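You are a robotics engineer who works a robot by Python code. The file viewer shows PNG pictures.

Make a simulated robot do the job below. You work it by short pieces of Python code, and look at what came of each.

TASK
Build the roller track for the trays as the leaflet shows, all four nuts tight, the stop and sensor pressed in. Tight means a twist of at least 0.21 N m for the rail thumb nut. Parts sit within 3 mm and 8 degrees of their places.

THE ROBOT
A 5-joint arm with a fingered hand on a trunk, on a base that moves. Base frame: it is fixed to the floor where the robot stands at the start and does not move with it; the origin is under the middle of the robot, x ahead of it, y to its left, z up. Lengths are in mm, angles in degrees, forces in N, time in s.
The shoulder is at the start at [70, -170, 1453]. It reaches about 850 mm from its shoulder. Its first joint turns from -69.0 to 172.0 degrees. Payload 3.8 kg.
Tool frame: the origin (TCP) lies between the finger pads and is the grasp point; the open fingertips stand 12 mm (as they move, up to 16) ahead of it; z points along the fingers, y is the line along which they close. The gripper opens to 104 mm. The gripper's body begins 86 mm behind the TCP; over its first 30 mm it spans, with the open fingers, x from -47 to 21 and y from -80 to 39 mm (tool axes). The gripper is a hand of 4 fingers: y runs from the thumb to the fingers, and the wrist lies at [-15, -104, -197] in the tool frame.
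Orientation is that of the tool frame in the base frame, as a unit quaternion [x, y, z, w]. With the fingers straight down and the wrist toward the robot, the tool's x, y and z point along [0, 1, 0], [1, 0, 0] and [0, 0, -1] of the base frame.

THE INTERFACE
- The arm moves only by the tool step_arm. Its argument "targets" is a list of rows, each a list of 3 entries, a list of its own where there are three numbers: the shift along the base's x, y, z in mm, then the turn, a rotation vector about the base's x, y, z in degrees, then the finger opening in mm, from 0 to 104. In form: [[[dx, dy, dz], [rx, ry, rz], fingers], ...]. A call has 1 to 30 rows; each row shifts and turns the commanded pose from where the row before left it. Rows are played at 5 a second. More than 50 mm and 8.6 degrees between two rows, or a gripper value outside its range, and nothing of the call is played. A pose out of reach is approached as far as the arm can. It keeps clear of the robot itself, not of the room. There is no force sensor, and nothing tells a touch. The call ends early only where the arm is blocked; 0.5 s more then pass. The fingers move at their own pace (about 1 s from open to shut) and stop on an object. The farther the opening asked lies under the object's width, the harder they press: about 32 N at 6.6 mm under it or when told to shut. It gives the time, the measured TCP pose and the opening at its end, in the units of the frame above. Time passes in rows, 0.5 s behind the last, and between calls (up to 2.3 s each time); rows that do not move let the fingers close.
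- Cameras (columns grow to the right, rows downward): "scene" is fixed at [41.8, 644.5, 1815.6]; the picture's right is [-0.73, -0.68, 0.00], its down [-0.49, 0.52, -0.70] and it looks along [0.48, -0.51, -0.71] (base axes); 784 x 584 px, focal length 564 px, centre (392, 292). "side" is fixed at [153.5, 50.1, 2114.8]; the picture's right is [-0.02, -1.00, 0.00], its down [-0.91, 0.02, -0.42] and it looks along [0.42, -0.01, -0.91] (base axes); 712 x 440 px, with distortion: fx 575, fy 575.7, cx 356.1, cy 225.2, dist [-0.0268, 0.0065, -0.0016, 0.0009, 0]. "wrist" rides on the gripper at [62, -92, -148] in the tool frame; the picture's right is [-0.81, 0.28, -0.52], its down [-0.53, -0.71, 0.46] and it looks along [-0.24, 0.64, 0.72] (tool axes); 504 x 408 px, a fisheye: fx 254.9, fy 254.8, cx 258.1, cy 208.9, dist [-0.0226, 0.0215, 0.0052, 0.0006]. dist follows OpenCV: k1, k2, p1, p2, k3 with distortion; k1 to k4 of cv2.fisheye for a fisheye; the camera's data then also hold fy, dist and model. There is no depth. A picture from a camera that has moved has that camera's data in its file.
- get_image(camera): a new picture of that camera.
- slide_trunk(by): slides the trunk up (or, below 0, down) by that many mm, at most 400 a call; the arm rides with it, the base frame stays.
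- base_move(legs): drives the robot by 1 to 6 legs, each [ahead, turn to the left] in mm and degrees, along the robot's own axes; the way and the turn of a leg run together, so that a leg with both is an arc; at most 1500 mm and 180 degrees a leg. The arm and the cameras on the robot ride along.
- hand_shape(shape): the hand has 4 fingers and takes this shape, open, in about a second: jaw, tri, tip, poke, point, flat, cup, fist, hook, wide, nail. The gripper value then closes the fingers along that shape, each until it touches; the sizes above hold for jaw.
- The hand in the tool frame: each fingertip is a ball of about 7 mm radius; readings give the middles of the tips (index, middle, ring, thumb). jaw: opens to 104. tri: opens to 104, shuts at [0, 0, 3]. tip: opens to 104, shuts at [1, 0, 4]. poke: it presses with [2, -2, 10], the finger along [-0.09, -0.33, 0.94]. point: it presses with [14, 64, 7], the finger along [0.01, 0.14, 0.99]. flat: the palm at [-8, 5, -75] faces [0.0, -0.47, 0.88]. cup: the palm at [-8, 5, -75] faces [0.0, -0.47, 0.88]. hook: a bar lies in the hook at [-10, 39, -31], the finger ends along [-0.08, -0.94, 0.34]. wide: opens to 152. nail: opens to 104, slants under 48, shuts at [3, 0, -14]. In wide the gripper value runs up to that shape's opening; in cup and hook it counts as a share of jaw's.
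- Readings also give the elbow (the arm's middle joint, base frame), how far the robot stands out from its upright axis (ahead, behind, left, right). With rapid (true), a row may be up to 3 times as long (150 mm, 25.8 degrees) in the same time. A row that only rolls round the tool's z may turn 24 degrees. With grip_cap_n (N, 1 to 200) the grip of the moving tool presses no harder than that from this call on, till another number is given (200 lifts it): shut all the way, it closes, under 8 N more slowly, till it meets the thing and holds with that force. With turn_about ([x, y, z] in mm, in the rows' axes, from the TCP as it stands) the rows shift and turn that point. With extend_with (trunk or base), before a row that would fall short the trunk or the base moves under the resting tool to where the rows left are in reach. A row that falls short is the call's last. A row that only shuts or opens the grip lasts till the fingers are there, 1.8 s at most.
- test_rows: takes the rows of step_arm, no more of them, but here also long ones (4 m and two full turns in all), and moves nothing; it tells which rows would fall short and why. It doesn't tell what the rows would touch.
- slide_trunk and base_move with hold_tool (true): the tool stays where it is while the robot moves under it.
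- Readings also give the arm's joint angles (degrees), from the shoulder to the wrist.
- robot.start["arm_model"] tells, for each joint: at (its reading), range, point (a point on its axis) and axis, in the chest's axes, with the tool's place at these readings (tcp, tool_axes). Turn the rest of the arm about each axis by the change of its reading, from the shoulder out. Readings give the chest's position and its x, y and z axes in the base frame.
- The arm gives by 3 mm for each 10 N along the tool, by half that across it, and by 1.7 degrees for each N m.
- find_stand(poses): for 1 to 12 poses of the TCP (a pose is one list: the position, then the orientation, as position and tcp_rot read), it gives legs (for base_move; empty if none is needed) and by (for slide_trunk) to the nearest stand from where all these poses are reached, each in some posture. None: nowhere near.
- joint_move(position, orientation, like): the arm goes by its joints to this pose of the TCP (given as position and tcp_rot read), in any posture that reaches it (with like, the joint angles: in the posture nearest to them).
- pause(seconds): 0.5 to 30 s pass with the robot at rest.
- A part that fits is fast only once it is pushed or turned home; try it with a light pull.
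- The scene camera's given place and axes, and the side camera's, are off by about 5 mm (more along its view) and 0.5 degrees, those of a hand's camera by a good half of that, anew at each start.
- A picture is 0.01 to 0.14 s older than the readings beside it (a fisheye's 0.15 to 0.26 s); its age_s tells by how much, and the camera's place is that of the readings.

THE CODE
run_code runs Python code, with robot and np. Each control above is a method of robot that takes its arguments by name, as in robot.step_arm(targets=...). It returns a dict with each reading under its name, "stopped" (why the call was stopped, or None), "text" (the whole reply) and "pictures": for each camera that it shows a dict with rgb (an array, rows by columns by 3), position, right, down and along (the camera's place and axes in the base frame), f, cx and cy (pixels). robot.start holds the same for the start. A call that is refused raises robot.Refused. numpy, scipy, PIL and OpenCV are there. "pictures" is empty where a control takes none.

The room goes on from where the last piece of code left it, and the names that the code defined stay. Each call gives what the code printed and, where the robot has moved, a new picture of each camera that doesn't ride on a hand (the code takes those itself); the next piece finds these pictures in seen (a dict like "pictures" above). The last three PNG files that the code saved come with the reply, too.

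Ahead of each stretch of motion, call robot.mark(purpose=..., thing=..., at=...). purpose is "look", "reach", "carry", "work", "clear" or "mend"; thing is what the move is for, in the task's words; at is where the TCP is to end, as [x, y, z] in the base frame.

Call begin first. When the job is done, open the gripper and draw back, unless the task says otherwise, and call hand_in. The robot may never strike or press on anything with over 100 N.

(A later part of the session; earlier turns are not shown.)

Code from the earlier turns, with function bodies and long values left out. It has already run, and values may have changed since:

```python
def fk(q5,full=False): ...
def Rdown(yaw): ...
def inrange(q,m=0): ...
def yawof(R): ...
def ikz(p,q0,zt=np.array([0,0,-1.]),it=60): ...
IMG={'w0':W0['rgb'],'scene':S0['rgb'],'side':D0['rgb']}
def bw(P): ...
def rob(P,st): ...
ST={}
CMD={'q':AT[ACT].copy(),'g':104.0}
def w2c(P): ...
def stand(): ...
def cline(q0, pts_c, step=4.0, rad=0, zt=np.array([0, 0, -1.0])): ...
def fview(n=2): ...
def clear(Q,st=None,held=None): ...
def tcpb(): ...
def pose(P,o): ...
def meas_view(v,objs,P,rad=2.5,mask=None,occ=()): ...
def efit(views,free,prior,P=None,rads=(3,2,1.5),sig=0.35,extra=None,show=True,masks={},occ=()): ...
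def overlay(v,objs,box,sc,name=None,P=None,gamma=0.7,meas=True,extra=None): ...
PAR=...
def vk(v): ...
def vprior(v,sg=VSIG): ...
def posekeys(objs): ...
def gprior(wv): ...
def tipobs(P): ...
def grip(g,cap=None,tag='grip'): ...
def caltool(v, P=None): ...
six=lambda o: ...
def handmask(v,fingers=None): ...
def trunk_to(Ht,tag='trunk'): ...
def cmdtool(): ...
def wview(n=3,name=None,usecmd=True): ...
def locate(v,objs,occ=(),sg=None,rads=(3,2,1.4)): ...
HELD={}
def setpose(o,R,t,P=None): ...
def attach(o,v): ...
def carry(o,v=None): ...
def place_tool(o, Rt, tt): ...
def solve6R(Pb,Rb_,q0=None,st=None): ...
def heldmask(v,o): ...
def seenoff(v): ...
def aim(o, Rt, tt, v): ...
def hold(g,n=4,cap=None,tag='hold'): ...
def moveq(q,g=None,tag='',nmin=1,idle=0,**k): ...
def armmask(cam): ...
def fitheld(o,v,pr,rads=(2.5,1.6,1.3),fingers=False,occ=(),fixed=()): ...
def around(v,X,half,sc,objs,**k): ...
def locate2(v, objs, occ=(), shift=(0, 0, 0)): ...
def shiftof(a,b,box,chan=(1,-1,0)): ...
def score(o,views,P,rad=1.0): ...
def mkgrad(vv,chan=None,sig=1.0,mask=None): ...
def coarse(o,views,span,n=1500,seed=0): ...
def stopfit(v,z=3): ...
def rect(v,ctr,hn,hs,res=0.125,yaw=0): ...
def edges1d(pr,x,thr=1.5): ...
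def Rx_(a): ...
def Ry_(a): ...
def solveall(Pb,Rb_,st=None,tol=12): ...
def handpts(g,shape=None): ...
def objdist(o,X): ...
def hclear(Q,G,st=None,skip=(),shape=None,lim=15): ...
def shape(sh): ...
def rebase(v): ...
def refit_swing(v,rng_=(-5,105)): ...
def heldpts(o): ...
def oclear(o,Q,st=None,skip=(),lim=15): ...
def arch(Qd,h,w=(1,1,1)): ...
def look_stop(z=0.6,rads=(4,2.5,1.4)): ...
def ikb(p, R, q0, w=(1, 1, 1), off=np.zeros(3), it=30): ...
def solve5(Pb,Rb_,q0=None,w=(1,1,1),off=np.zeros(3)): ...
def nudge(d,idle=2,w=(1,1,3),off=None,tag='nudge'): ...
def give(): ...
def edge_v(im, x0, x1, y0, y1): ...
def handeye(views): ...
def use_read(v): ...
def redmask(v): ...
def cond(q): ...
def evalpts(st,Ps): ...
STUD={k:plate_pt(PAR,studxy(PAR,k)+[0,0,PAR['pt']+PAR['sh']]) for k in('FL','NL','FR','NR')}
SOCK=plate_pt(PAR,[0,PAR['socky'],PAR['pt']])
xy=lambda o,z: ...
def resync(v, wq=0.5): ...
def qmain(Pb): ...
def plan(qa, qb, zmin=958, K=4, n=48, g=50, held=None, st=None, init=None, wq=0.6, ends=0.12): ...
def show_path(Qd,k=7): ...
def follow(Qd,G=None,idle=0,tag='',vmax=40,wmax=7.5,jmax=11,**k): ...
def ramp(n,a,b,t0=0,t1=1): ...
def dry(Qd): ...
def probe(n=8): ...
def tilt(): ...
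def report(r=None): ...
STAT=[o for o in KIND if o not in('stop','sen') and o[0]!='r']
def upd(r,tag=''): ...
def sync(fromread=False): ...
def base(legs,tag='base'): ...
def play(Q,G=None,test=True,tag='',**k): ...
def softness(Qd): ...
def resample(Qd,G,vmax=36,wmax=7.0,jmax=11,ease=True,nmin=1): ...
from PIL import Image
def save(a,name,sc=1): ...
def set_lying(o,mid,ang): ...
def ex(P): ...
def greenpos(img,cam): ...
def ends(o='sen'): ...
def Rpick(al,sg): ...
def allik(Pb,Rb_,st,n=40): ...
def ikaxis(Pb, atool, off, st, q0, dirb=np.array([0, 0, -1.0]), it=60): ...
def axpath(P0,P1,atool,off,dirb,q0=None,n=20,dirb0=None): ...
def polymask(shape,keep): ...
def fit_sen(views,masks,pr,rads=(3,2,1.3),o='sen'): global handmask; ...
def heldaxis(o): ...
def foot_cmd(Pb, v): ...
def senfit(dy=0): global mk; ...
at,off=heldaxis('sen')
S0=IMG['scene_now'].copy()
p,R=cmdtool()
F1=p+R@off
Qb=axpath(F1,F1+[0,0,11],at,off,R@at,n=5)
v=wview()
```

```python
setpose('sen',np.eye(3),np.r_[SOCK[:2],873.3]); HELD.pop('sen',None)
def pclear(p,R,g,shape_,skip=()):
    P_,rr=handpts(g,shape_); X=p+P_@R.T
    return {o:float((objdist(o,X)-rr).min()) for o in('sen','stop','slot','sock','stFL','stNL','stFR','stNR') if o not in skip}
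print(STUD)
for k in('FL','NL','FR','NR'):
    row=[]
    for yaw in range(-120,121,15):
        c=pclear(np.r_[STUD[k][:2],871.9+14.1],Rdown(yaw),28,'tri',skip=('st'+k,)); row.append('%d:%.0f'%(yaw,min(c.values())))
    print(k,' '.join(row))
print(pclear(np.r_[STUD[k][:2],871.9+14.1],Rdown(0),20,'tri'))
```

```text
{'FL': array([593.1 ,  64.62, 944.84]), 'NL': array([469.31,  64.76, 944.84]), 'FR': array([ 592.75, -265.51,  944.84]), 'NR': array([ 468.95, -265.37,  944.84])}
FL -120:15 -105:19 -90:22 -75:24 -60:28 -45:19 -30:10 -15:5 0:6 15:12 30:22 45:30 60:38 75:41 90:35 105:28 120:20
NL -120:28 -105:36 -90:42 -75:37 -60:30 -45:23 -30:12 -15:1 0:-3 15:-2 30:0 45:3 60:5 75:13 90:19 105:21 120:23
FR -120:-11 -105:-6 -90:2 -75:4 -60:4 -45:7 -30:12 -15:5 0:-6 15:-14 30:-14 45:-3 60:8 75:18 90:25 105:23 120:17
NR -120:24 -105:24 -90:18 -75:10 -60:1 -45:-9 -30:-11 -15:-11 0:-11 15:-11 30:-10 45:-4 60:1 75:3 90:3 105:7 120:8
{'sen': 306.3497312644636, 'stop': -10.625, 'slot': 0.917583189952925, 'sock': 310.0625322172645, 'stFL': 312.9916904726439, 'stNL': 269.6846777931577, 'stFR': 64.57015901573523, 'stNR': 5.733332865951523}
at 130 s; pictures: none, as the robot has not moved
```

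```python
def vsols(Pb,st,n=10,seeds=None):
    pr=rob(Pb,st)-[0,0,st[3]]; out=[]
    seeds=seeds or [[0,0,100,-60,0],[-15,25,110,-70,50],[-25,40,110,-100,110],[-60,95,115,0,50],[-45,120,120,30,20],[-50,65,107,-22,73],[0,110,60,20,40]]
    for q0 in seeds:
        q,ok=ikz(pr,q0); q[4]=(q[4]+180)%360-180
        if ok and inrange(q,2) and not any(np.abs(q-o).max()<2 for o in out): out.append(q)
    return out
c0=stand()[:2]
for k in('NL','FR','NR'):
    Pb=np.r_[STUD[k][:2],886.]
    for hd in range(-40,81,10):
        row=[]
        for H in(1300,1350,1400):
            for q in vsols(Pb,[c0[0],c0[1],hd,H]):
                yaw=(yawof(fk(q)[1])+hd+180)%360-180; c=min(pclear(Pb,Rdown(yaw),28,'tri',skip=('st'+k,)).values())
                if c>2: row.append('H%d yaw%.0f c%.0f soft%.2f q%s'%(H,yaw,c,softness([q])[0],q.round().astype(int).tolist()))
        if row: print(k,hd,' | '.join(row))
```

```text
NL 50 H1350 yaw39 c4 soft0.70 q[-44, 36, 135, -57, 45] | H1400 yaw40 c4 soft0.89 q[-42, 29, 125, -48, 36]
NL 60 H1400 yaw67 c9 soft0.86 q[-57, 51, 121, -26, 45]
NL 80 H1350 yaw-34 c16 soft0.88 q[-53, 39, 137, -108, 141] | H1400 yaw-45 c23 soft1.09 q[-46, 31, 126, -107, 143]
FR -20 H1300 yaw-12 c3 soft1.41 q[18, -5, 98, -79, -8] | H1350 yaw-13 c3 soft1.41 q[16, -5, 90, -69, -7] | H1400 yaw-13 c4 soft1.43 q[15, -4, 82, -60, -7]
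FR -10 H1300 yaw-21 c7 soft1.36 q[13, 7, 105, -81, 11] | H1350 yaw-20 c7 soft1.37 q[10, 6, 98, -72, 11] | H1400 yaw-19 c7 soft1.39 q[9, 6, 89, -62, 10]
FR 0 H1300 yaw-31 c12 soft1.25 q[7, 20, 110, -85, 34] | H1350 yaw-28 c10 soft1.27 q[4, 18, 103, -75, 32] | H1400 yaw-25 c9 soft1.30 q[3, 17, 95, -64, 29]
FR 10 H1300 yaw-46 c7 soft1.14 q[0, 32, 113, -94, 62] | H1350 yaw-39 c9 soft1.14 q[-4, 31, 107, -80, 57] | H1400 yaw-32 c11 soft1.18 q[-6, 28, 99, -67, 52]
FR 20 H1300 yaw68 c14 soft1.30 q[-57, 102, 88, 29, 63] | H1350 yaw-73 c4 soft1.20 q[-6, 37, 104, -102, 95] | H1400 yaw-48 c7 soft1.10 q[-14, 38, 101, -77, 81]
FR 30 H1350 yaw71 c16 soft1.27 q[-61, 89, 79, 34, 55]
FR 40 H1400 yaw-28 c11 soft0.53 q[-63, 74, 103, -49, 133] | H1400 yaw64 c11 soft1.06 q[-60, 73, 71, 33, 53]
FR 70 H1400 yaw87 c24 soft0.78 q[-63, 49, 33, 71, 35]
NR 20 H1400 yaw-99 c22 soft1.27 q[-18, 32, 109, -111, 124]
at 130 s; pictures: none, as the robot has not moved
```

```python
STAT.append('sen') if 'sen' not in STAT else None
STAT.append('stop') if 'stop' not in STAT else None
for hd in(56,60,63,66):
    for H in(1400,1420,1440):
        Pb=np.r_[STUD['NL'][:2],886.]
        for q in vsols(Pb,[c0[0],c0[1],hd,H]):
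            yaw=(yawof(fk(q)[1])+hd+180)%360-180; c=min(pclear(Pb,Rdown(yaw),28,'tri',skip=('stNL',)).values()); print(hd,H,'yaw%.0f c%.0f soft%.2f'%(yaw,c,softness([q])[0]),q.round())
p,R=cmdtool(); F1=p+R@off
Q1=axpath(F1,F1+[0,0,36],at,off,R@at,n=8); print(hclear(Q1,28,lim=30))
qh=qmain(np.r_[xy('sp1',0)[:2],915]); print(qh)
Q2=plan(Q1[-1],qh,zmin=955,g=30,ends=0.25); show_path(Q2); print(hclear(Q2,30,lim=30),clear(Q2))
```

```text
56 1400 yaw52 c3 soft0.83 [-50.  40. 124. -38.  44.]
56 1420 yaw50 c3 soft0.90 [-48.  35. 120. -37.  40.]
56 1440 yaw48 c3 soft0.96 [-46.  32. 116. -35.  38.]
60 1400 yaw67 c9 soft0.86 [-57.  51. 121. -26.  45.]
60 1420 yaw60 c5 soft0.91 [-53.  43. 118. -28.  43.]
60 1440 yaw57 c4 soft0.95 [-50.  37. 115. -28.  40.]
63 1400 yaw82 c16 soft0.93 [-62.  59. 117. -14.  43.]
63 1420 yaw71 c11 soft0.93 [-57.  49. 116. -20.  42.]
63 1440 yaw64 c7 soft0.96 [-54.  42. 113. -22.  41.]
66 1420 yaw82 c16 soft0.97 [-61.  54. 113. -11.  40.]
66 1440 yaw73 c12 soft0.98 [-57.  46. 111. -15.  40.]
{'sock': 19.3, 'sen': 3.4, 'stFL': 10.1, 'stNL': 8.3}
[ 12.74  -3.25  90.52 -66.4   -5.26]
[[527, 70, 949], [540, 101, 958], [555, 135, 965], [571, 172, 971], [588, 209, 969], [603, 242, 950], [614, 271, 915]]
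{'sen': 21.0, 'stFL': 22.2, 'stNL': 14.5, 'sp1': 25.7} {'bench': 76}
at 130 s; pictures: none, as the robot has not moved
```

```python
robot.mark(purpose='clear',thing='sensor',at=bw(np.r_[SOCK[:2],950]).round(0).tolist())
play([CMD['q']]*2,[29,29],tag='release')
robot.mark(purpose='reach',thing='spacer',at=bw(np.r_[xy('sp1',0)[:2],876]).round(0).tolist())
Qd=np.vstack([Q1,Q2[1:]]); follow(Qd,29,tag='over sp1')
shape('tri')
v=wview(); fview(); locate(v,STAT)
overlay(v,STAT,(0,0,504,408),2,'a.png',meas=False)
```

```text
t 131.7 stand [  92.5   34.9   36.9 1400. ] tcp [528.   70.1 912. ] yaw -5.0 grip 28.1 | r-c [ 0.4 -0.3 -1.2] dq [-0.1  0.1  0.   0.2  0.4] flex -0.1
t 134.8 stand [  92.5   34.9   36.9 1400. ] tcp [613.3 271.8 916.2] yaw 41.6 grip 28.6 | r-c [-1.   0.6  1.2] dq [-0.1 -0.1  0.5 -0.4  0.3] flex -0.1
tri 95.0 [[7.8, 56.0, 4.1], [-9.1, 54.1, 3.7], [-25.5, -7.5, -55.5], [0.6, -58.5, 2.0]]
w60 n {'sp1': 50, 'n1': 33, 'y1': 36, 'y2': 36, 'g1': 43, 'g2': 67} 
   seen tcp [614.47 271.81 914.76] seen-cmd [ 0.13  0.62 -0.24] [ 0.24  0.1  -0.19] sd [0.17 0.17 0.13 0.05 0.04 0.02]
at 136 s; pictures: scene, side, a.png
```

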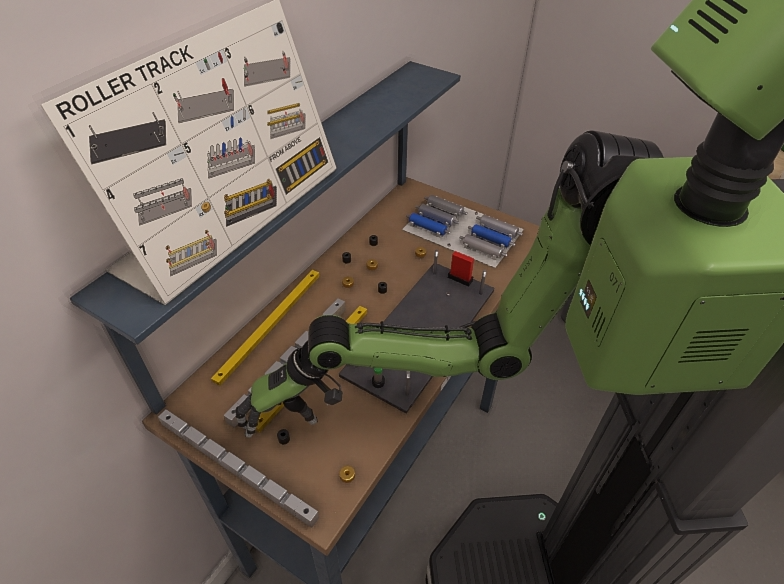

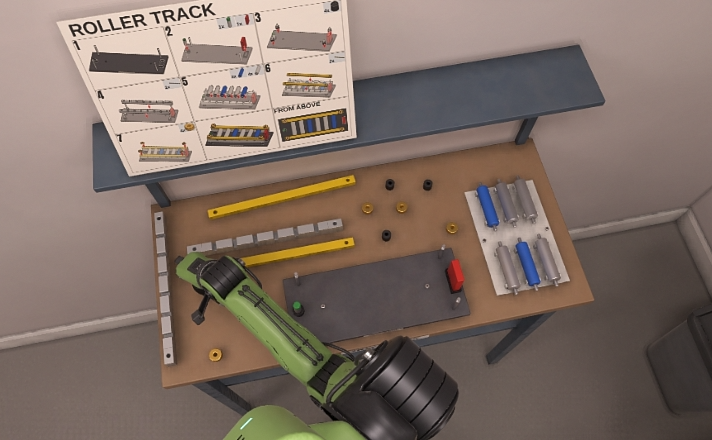

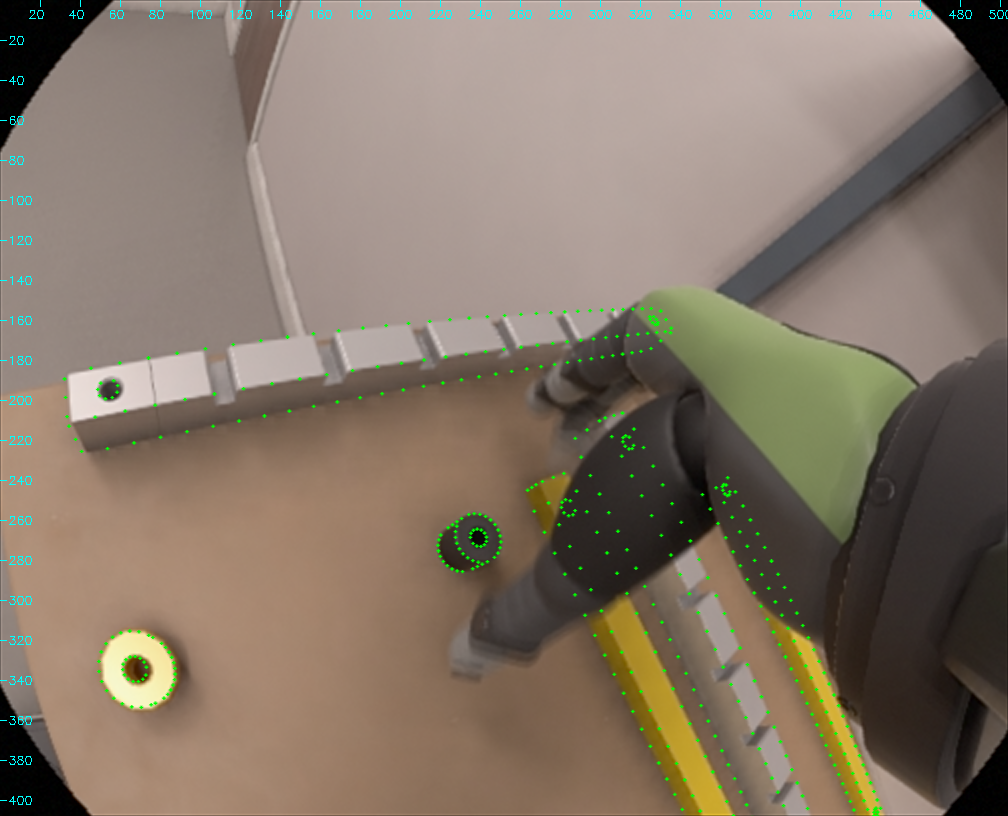

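```python
TRI=np.array([-0.4,-0.6,0.])   # where a round part's axis lies in the three-finger grip
def vpath(Pts,q0=None,rad=0,step=3.):
    return cline(CMD['q'] if q0 is None else q0,[w2c(bw(np.array(x,float))) for x in Pts],rad=rad,step=step)
def grab_round(o,v,ztcp,g=38,cap=6,vmax=12):
    dp,dR=seenoff(v); p,R=cmdtool()
    T=np.r_[xy(o,0)[:2]-(R@TRI)[:2],ztcp]-dp
    Qd=vpath([T]); print(hclear(Qd[len(Qd)//2:],g,lim=12))
    Q,G=resample(Qd,np.full(len(Qd),g),vmax=vmax)
    play(np.vstack([Q,Q[-1:]]),np.r_[G,g-8],tag='down to '+o,grip_cap_n=cap)
    grip(0,cap); hold(0,1)
if 'sp1' in STAT: STAT.remove('sp1')
grab_round('sp1',v,PAR['zb']+14.1)
v=wview(); locate(v,STAT,occ=('sp1',))
fitheld('sp1',v,dict(x=2,y=2,z=0.2,rx=0.5,ry=0.5)); attach('sp1',v)
around(v,xy('sp1',0)*[1,1,0]+[0,0,875],36,11,['sp1'],name='a.png')
```

```text
{'sp1': 7.7, 'y1': 9.5, 'bench': 3.1}
t 138.6 stand [  92.5   34.9   36.9 1400. ] tcp [613.2 272.1 876.9] yaw 41.4 grip 29.8 | r-c [-1.2  0.9  0.6] dq [-0.1 -0.1  0.4 -0.3  0. ] flex -0.0
t 139.7 stand [  92.5   34.9   36.9 1400. ] tcp [613.2 272.2 877. ] yaw 41.4 grip 16.7 | r-c [-1.2  1.   0.7] dq [-0.1 -0.1  0.4 -0.3  0. ] flex -0.0
tips [[8.8, 14.1, 3.8], [-8.2, 15.7, 4.4], [-24.8, -7.1, -56.0], [0.3, -15.8, 2.5]]
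t 140.4 stand [  92.5   34.9   36.9 1400. ] tcp [613.2 272.1 877. ] yaw 41.4 grip 15.5 | r-c [-1.2  0.9  0.7] dq [-0.1 -0.1  0.4 -0.3  0. ] flex 0.1
tips [[8.6, 15.3, 4.8], [-8.2, 15.7, 4.4], [-25.4, -6.1, -62.2], [0.4, -15.0, 3.0]]
w61 n {'n1': 30, 'y1': 34, 'y2': 3, 'g1': 35, 'g2': 70} 
   seen tcp [614.6  272.3  876.21] seen-cmd [ 0.22  1.03 -0.08] [ 0.18 -0.01 -0.02] sd [0.19 0.14 0.14 0.04 0.05 0.03]
fit n=33 med|r|=0.23 sp1.x=616.75(0.21) sp1.y=273.11(0.14) sp1.z=0.08(0.20) sp1.rx=-0.07(0.44) sp1.ry=-0.04(0.40)
held sp1 origin in tool [-0.85  2.11 14.19] axis z in tool [  0.21   0.14 -57.3 ] x-axis angle 131.51
at 140 s; pictures: scene, side, a.png
```

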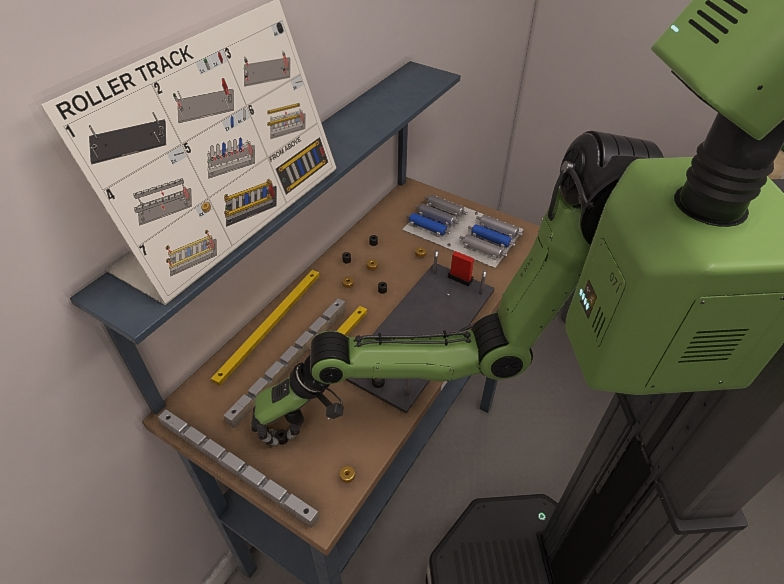

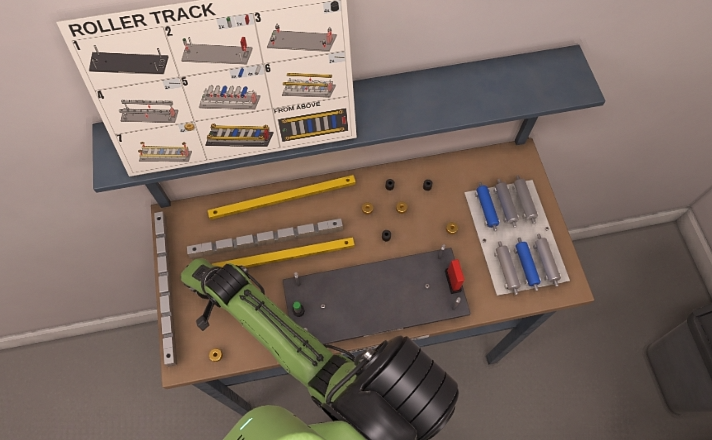

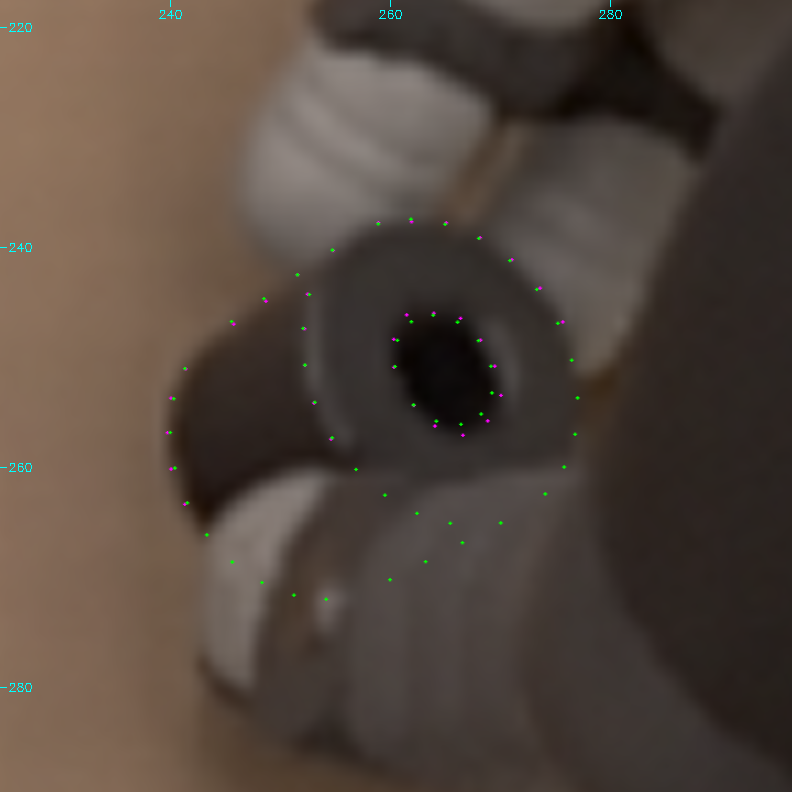

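```python
TRI=np.array([-0.8,2.0,0.])
robot.mark(purpose='carry',thing='spacer',at=bw(np.r_[STUD['NL'][:2],886]).round(0).tolist())
trunk_to(1486)
base([(0,63.3-stand()[2])])
at,off=heldaxis('sp1'); st=stand()
qh,ok=ikaxis(np.r_[STUD['NL'][:2],950.],at,off,st,[-57,49,116,-20,42]); print(qh,ok,yawof(fk(qh)[1])+st[2],softness([qh]))
Qd=plan(CMD['q'],qh,zmin=965,g=18,held='sp1'); show_path(Qd); print(hclear(Qd,18,skip=('sp1',),lim=20),oclear('sp1',Qd,lim=20),clear(Qd),softness(Qd).min())
print(hclear(qh,28,np.r_[st[:3],1486-78],skip=('sp1',),lim=20))
```

```text
t 142.0 stand [  92.7   34.9   36.9 1486. ] tcp [613.8 271.2 962.2] yaw 41.4 grip 15.4 | r-c [-0.6 -0.1 -0.1] dq [-0.2 -0.   0.7 -0.4  0. ] flex -0.3
sync [-1.1 -0.5  0.4] off sheet [-0.9  1.   0.4]
t 143.9 stand [  92.9   34.9   63.1 1486. ] tcp [456.6 476.7 961.9] yaw 67.6 grip 15.1 | r-c [ 1.1 -0.4 -0.8] dq [-0.2 -0.1  0.7 -0.5  0. ] flex -0.3
[-60.41  55.   116.75 -15.45  42.44] True 78.2403322752296 [0.94]
[[457, 477, 962], [463, 418, 981], [464, 340, 983], [466, 261, 983], [465, 191, 985], [464, 130, 983], [468, 63, 964]]
{'stNL': 12.3} {'stNL': 8.4} {} 0.8595189296252537
{'plate': 3.0, 'sen': 15.2, 'stNL': 10.2, 'bench': 13.0}
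at 144 s; pictures: scene, side
```

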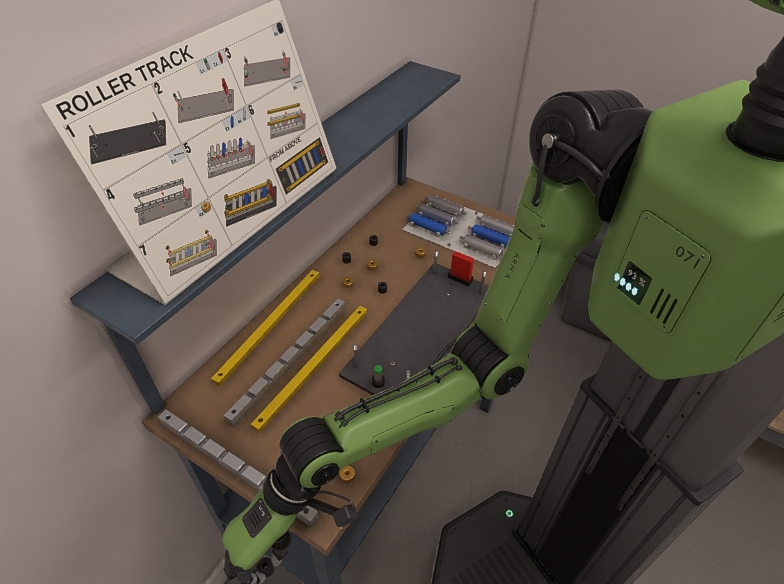

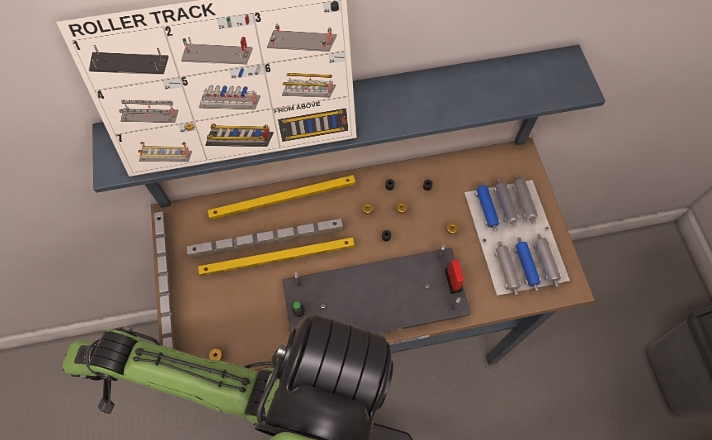

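```python
follow(Qd,idle=2,tag='over NL')
def look_held(o,k,pr=dict(x=1.5,y=1.5,z=0.25,rx=1.5,ry=1.5),fixed=(),name='a.png',loaded=False):
    global v
    v=wview(); fview(); carry(o); (locate2 if loaded else locate)(v,STAT,occ=(o,)); carry(o,v); t0=pose(PAR,o)[1]
    fitheld(o,v,pr,fixed=fixed); Ro,to=pose(PAR,o); attach(o,v)
    print('   foot - stud',(to-STUD[k]).round(2),'moved in hand',(to-t0).round(2),'tilt',(Ro[:2,2]*57.3).round(1),'give %.1f'%give())
    X=np.r_[STUD[k][:2],to[2]]; ob=[o,'st'+k]
    Image.fromarray(np.hstack([around(v,X,40,6,ob),around('scene_now',X,24,10,ob),around('side_now',X,20,12,ob)])).save(name)
    return to
look_held('sp1','NL')
overlay(v,STAT,(0,0,504,408),2,'b.png',meas=False)
```

```text
t 147.0 stand [  92.9   34.9   63.1 1486. ] tcp [467.1  62.9 963.1] yaw 78.3 grip 15.8 | r-c [-1.   0.1 -1.1] dq [-0.2  0.3  0.2 -0.   0.4] flex -0.1
w62 n {'plate': 14, 'scL': 10, 'stFL': 22, 'stNL': 16, 'n1': 40, 'y1': 47, 'y2': 38, 'g1': 50, 'g2': 40} 
   seen tcp [467.77  62.21 962.75] seen-cmd [-0.31 -0.61 -1.44] [-0.09  0.27 -0.01] sd [0.24 0.24 0.2  0.03 0.04 0.03]
fit n=30 med|r|=0.15 sp1.x=469.92(0.20) sp1.y=63.70(0.29) sp1.z=86.64(0.24) sp1.rx=-0.30(0.92) sp1.ry=-1.61(0.56)
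held sp1 origin in tool [-1.91  1.9  14.16] axis z in tool [  2.1   -0.03 -57.26] x-axis angle 131.49
   foot - stud [ 0.62 -1.05  3.74] moved in hand [ 0.99 -0.43  0.03] tilt [-1.6  0.3] give -1.1
at 147 s; pictures: scene, side, a.png, b.png
```

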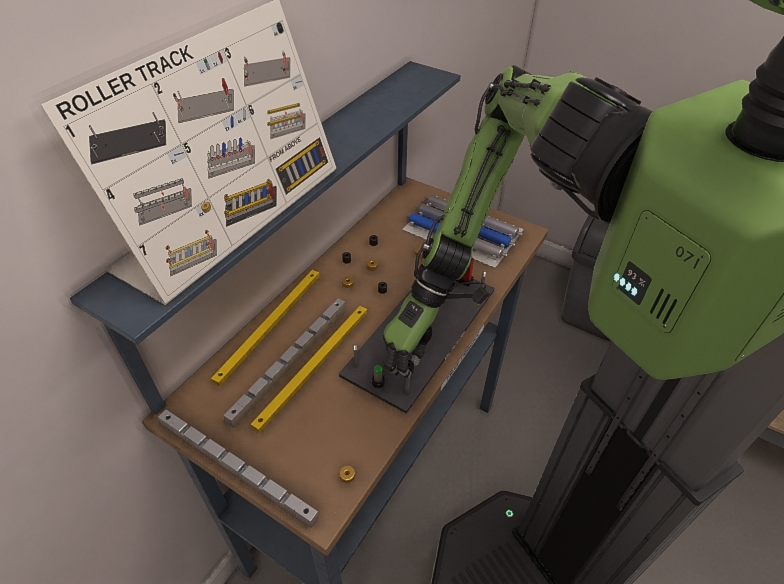

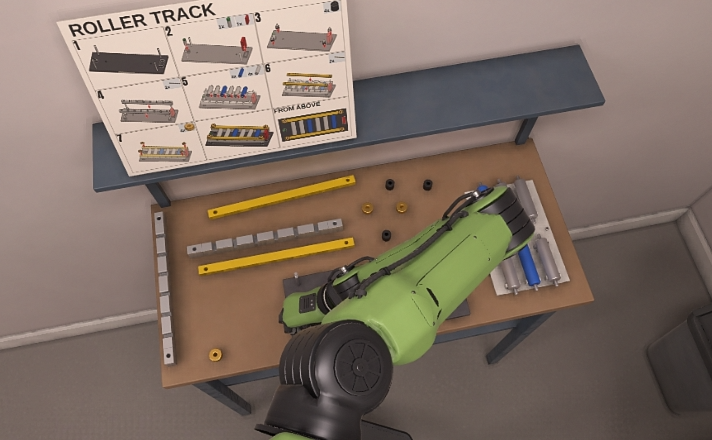

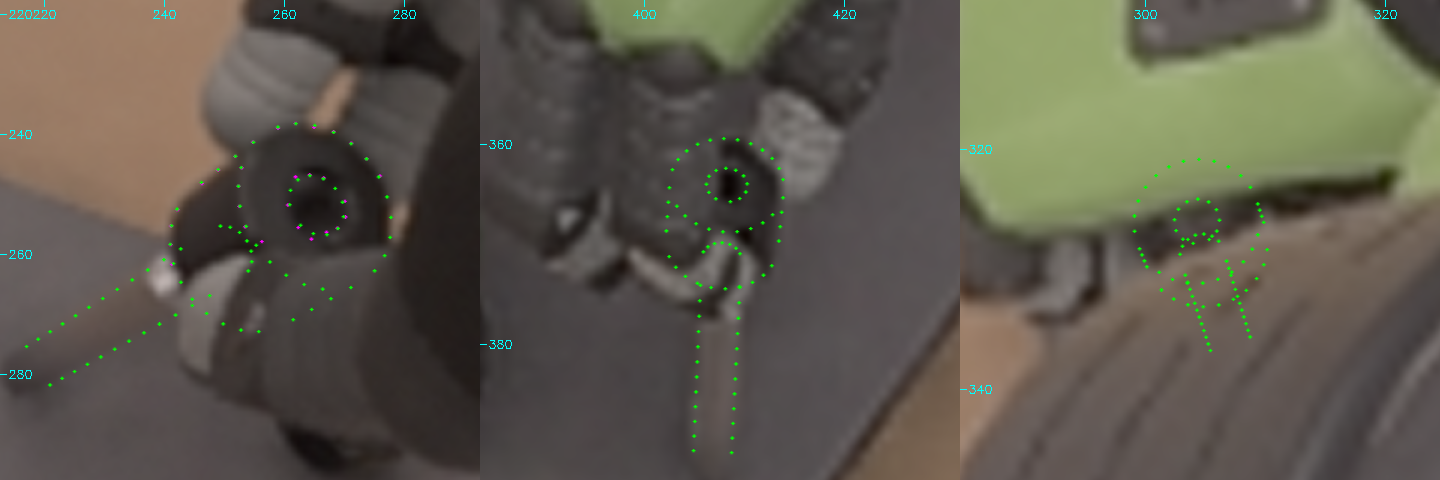

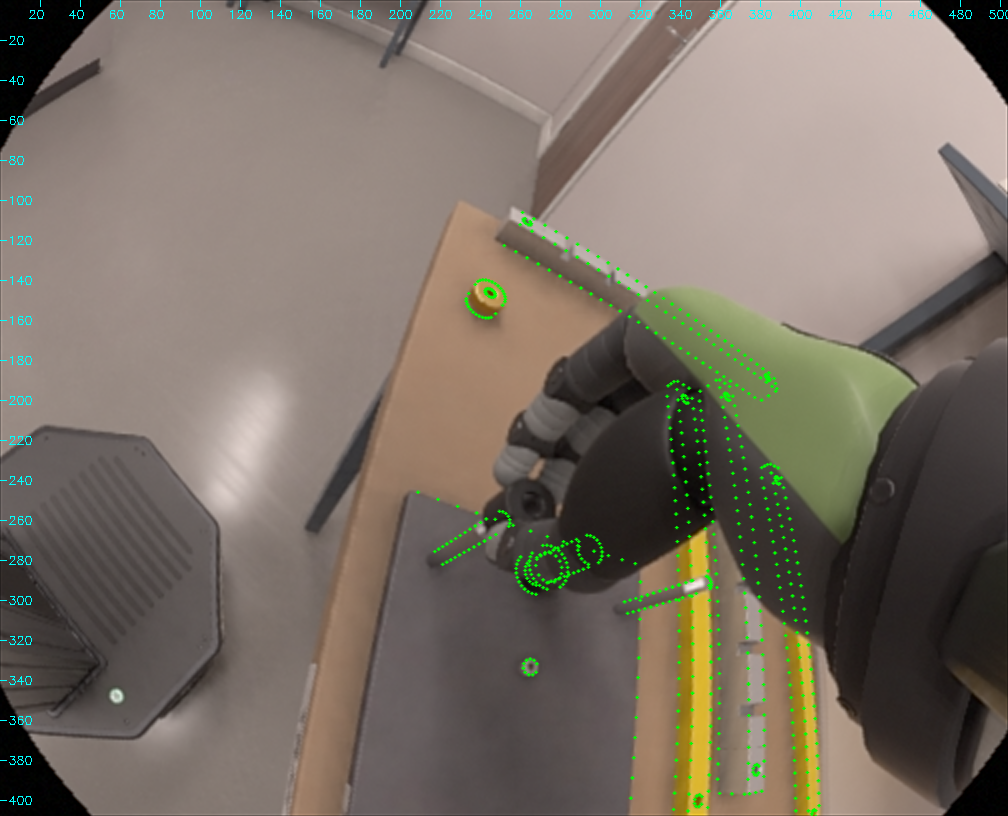

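```python
def feed(o,k,depth=3.0,adj=(0,0),straight=0.7,idle=2):
    global at,off
    at,off=heldaxis(o); dp,dR=seenoff(v); p,R=cmdtool()
    d=dR.T@np.array([0,0,-1.]); d=straight*d+(1-straight)*R@at; d/=np.linalg.norm(d)
    z0=pose(PAR,o)[1][2]; F1=foot_cmd(np.r_[STUD[k][:2]+adj,min(z0,STUD[k][2]+2.2)],v); F2=foot_cmd(np.r_[STUD[k][:2]+adj,STUD[k][2]-depth],v)
    Qa=axpath(p+R@off,F1,at,off,d,dirb0=R@at,n=3); Qb=axpath(F1,F2,at,off,d,q0=Qa[-1],n=4)
    play(np.vstack([Qa[1:],Qa[-1:],Qb[1:]]+[Qb[-1:]]*idle),tag='feed '+o)
robot.mark(purpose='carry',thing='spacer',at=bw(np.r_[STUD['NL'][:2],886]).round(0).tolist())
feed('sp1','NL',adj=np.array([0,-0.2]))
look_held('sp1','NL',pr=dict(x=1.5,y=1.5,z=1,rx=2.5,ry=2.5))
```

```text
t 148.6 stand [  92.9   34.9   63.1 1486. ] tcp [466.6  63.  956.7] yaw 72.8 grip 14.3 | r-c [-1.  -0.8 -0.8] dq [-0.3  0.8  0.1  0.2  0.8] flex 0.0
w63 n {'plate': 14, 'scL': 9, 'stFL': 12, 'stNL': 10, 'n1': 41, 'y1': 54, 'y2': 44, 'g1': 40, 'g2': 59} 
   seen tcp [467.81  63.46 956.77] seen-cmd [ 0.2  -0.34 -0.72] [0.02 0.33 0.11] sd [0.25 0.22 0.17 0.03 0.04 0.02]
fit n=31 med|r|=0.09 sp1.x=468.66(0.43) sp1.y=64.57(0.49) sp1.z=81.14(0.73) sp1.rx=0.88(0.90) sp1.ry=3.80(0.56)
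held sp1 origin in tool [-0.9   1.28 13.67] axis z in tool [ -2.19   0.38 -57.25] x-axis angle 131.50
   foot - stud [-0.64 -0.19 -1.76] moved in hand [-1.14 -0.29  0.52] tilt [ 3.8 -0.9] give -0.8
at 149 s; pictures: scene, side, a.png
```

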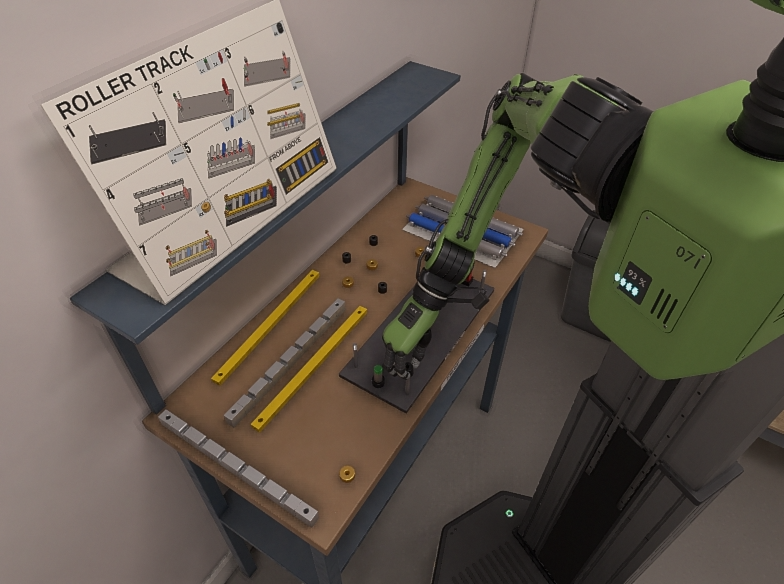

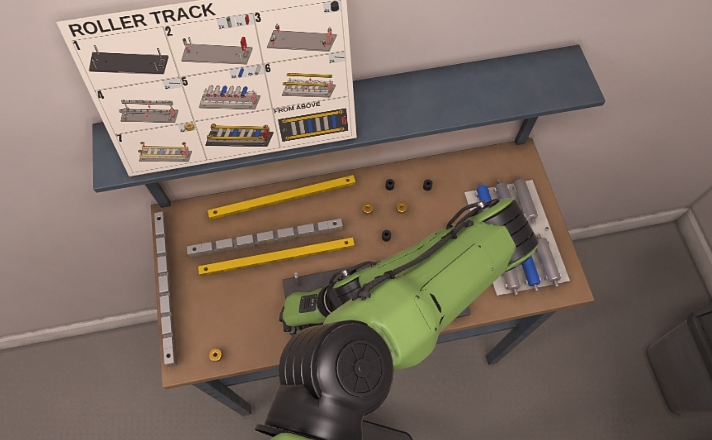

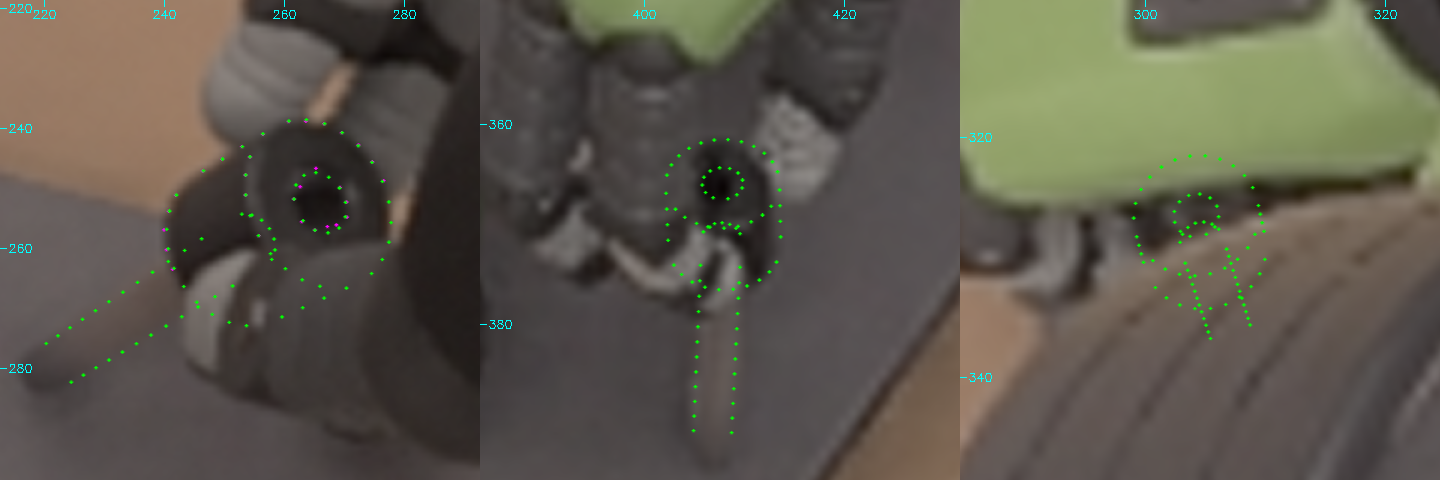

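```python
p,R=cmdtool(); F1=p+R@off; d0=R@at; d1=R@np.array([0,0,1.]); d1=np.array([0,0,-1.])
Qb=axpath(F1,F1+[0,0,-6],at,off,d0,n=4)
play(np.vstack([Qb[1:]]+[Qb[-1:]]*2),tag='feed sp1')
look_held('sp1','NL',pr=dict(x=1.5,y=1.5,z=1.5,rx=2.5,ry=2.5),loaded=True)
```

```text
t 149.7 stand [  92.8   34.7   63.1 1486. ] tcp [468.6  63.8 951.7] yaw 70.2 grip 14.8 | r-c [ 1.1 -0.1  0.2] dq [-0.2  0.6 -0.   0.4  0.8] flex 0.2
w64 n {'plate': 14, 'scL': 10, 'stFL': 5, 'stNL': 9, 'n1': 40, 'n2': 7, 'y1': 52, 'y2': 32, 'g1': 32, 'g2': 63} 
   seen tcp [468.04  63.61 951.03] seen-cmd [ 0.5  -0.28 -0.45] [0.1  0.42 0.08] sd [0.28 0.25 0.17 0.03 0.05 0.02]
fit n=30 med|r|=0.18 sp1.x=468.34(0.48) sp1.y=64.42(0.52) sp1.z=75.79(0.85) sp1.rx=1.32(1.03) sp1.ry=2.42(0.57)
held sp1 origin in tool [-0.43  0.82 13.3 ] axis z in tool [ -0.91  -0.24 -57.29] x-axis angle 131.51
   foot - stud [-0.97 -0.34 -7.11] moved in hand [-0.58 -0.28  0.38] tilt [ 2.4 -1.3] give 0.2
at 150 s; pictures: scene, side, a.png
```

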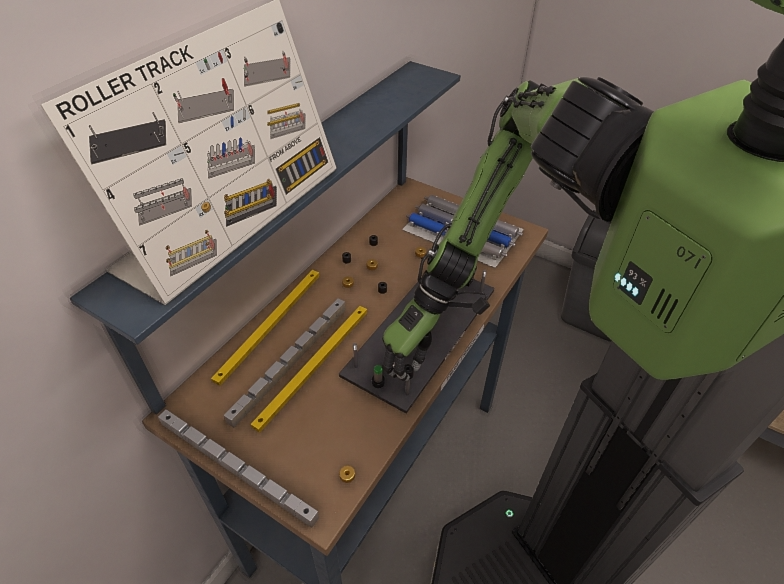

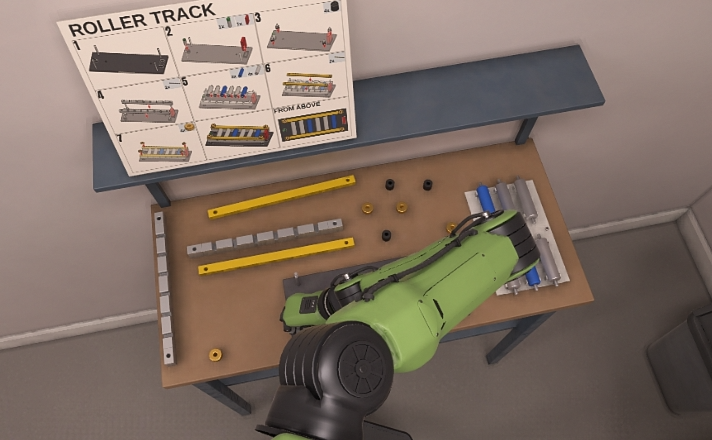

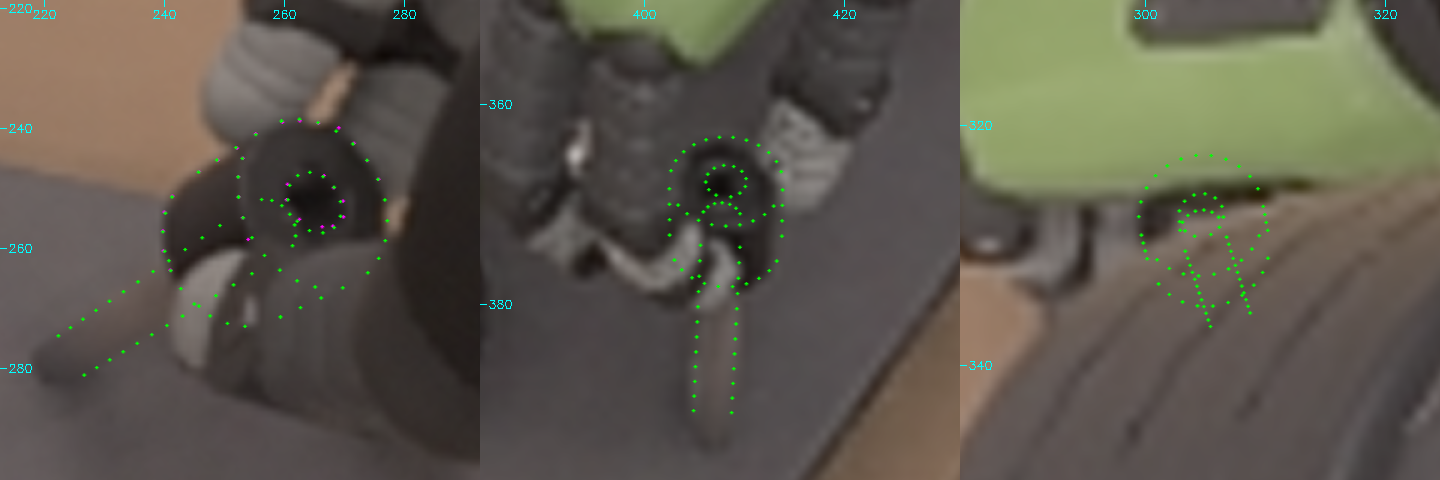

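```python
print(hclear(CMD['q'],28,np.r_[stand()[:3],1486-64.5],skip=('sp1',),lim=20))
trunk_to(1486-64.5); print('give',give())
look_held('sp1','NL',pr=dict(x=1.5,y=1.5,z=1.5,rx=2.5,ry=2.5),loaded=True); print(pose(PAR,'sp1')[1],ST['fingertips'])
```

```text
{'plate': 3.7, 'sen': 10.9, 'stNL': 10.4, 'bench': 13.7}
t 151.0 stand [  92.5   34.7   63.1 1421.5] tcp [467.6  64.  886.9] yaw 70.0 grip 17.1 | r-c [ 0.1  0.1 -0.1] dq [-0.1  0.5  0.1  0.2  0.6] flex 0.4
give -0.08476587034169825
w65 n {'plate': 20, 'scL': 10, 'n1': 36, 'n2': 9, 'y1': 34, 'g1': 4, 'g2': 109} 
   seen tcp [467.35  64.69 886.65] seen-cmd [-0.19  0.8  -0.34] [ 0.13  0.28 -0.  ] sd [0.17 0.25 0.18 0.03 0.04 0.02]
fit n=23 med|r|=0.16 sp1.x=468.74(0.56) sp1.y=65.50(0.64) sp1.z=12.44(1.11) sp1.rx=1.19(1.27) sp1.ry=-0.41(0.63)
held sp1 origin in tool [-1.39  1.19 12.24] axis z in tool [  1.67  -1.01 -57.27] x-axis angle 131.49
   foot - stud [ -0.56   0.75 -70.46] moved in hand [1.05 0.   1.03] tilt [-0.4 -1.2] give -0.1
[468.74  65.5  874.38] [[9.5, 13.0, 3.1], [-8.3, 14.8, 2.5], [-24.6, -3.9, -65.2], [-0.7, -15.2, 3.2]]
at 151 s; pictures: scene, side, a.png
```

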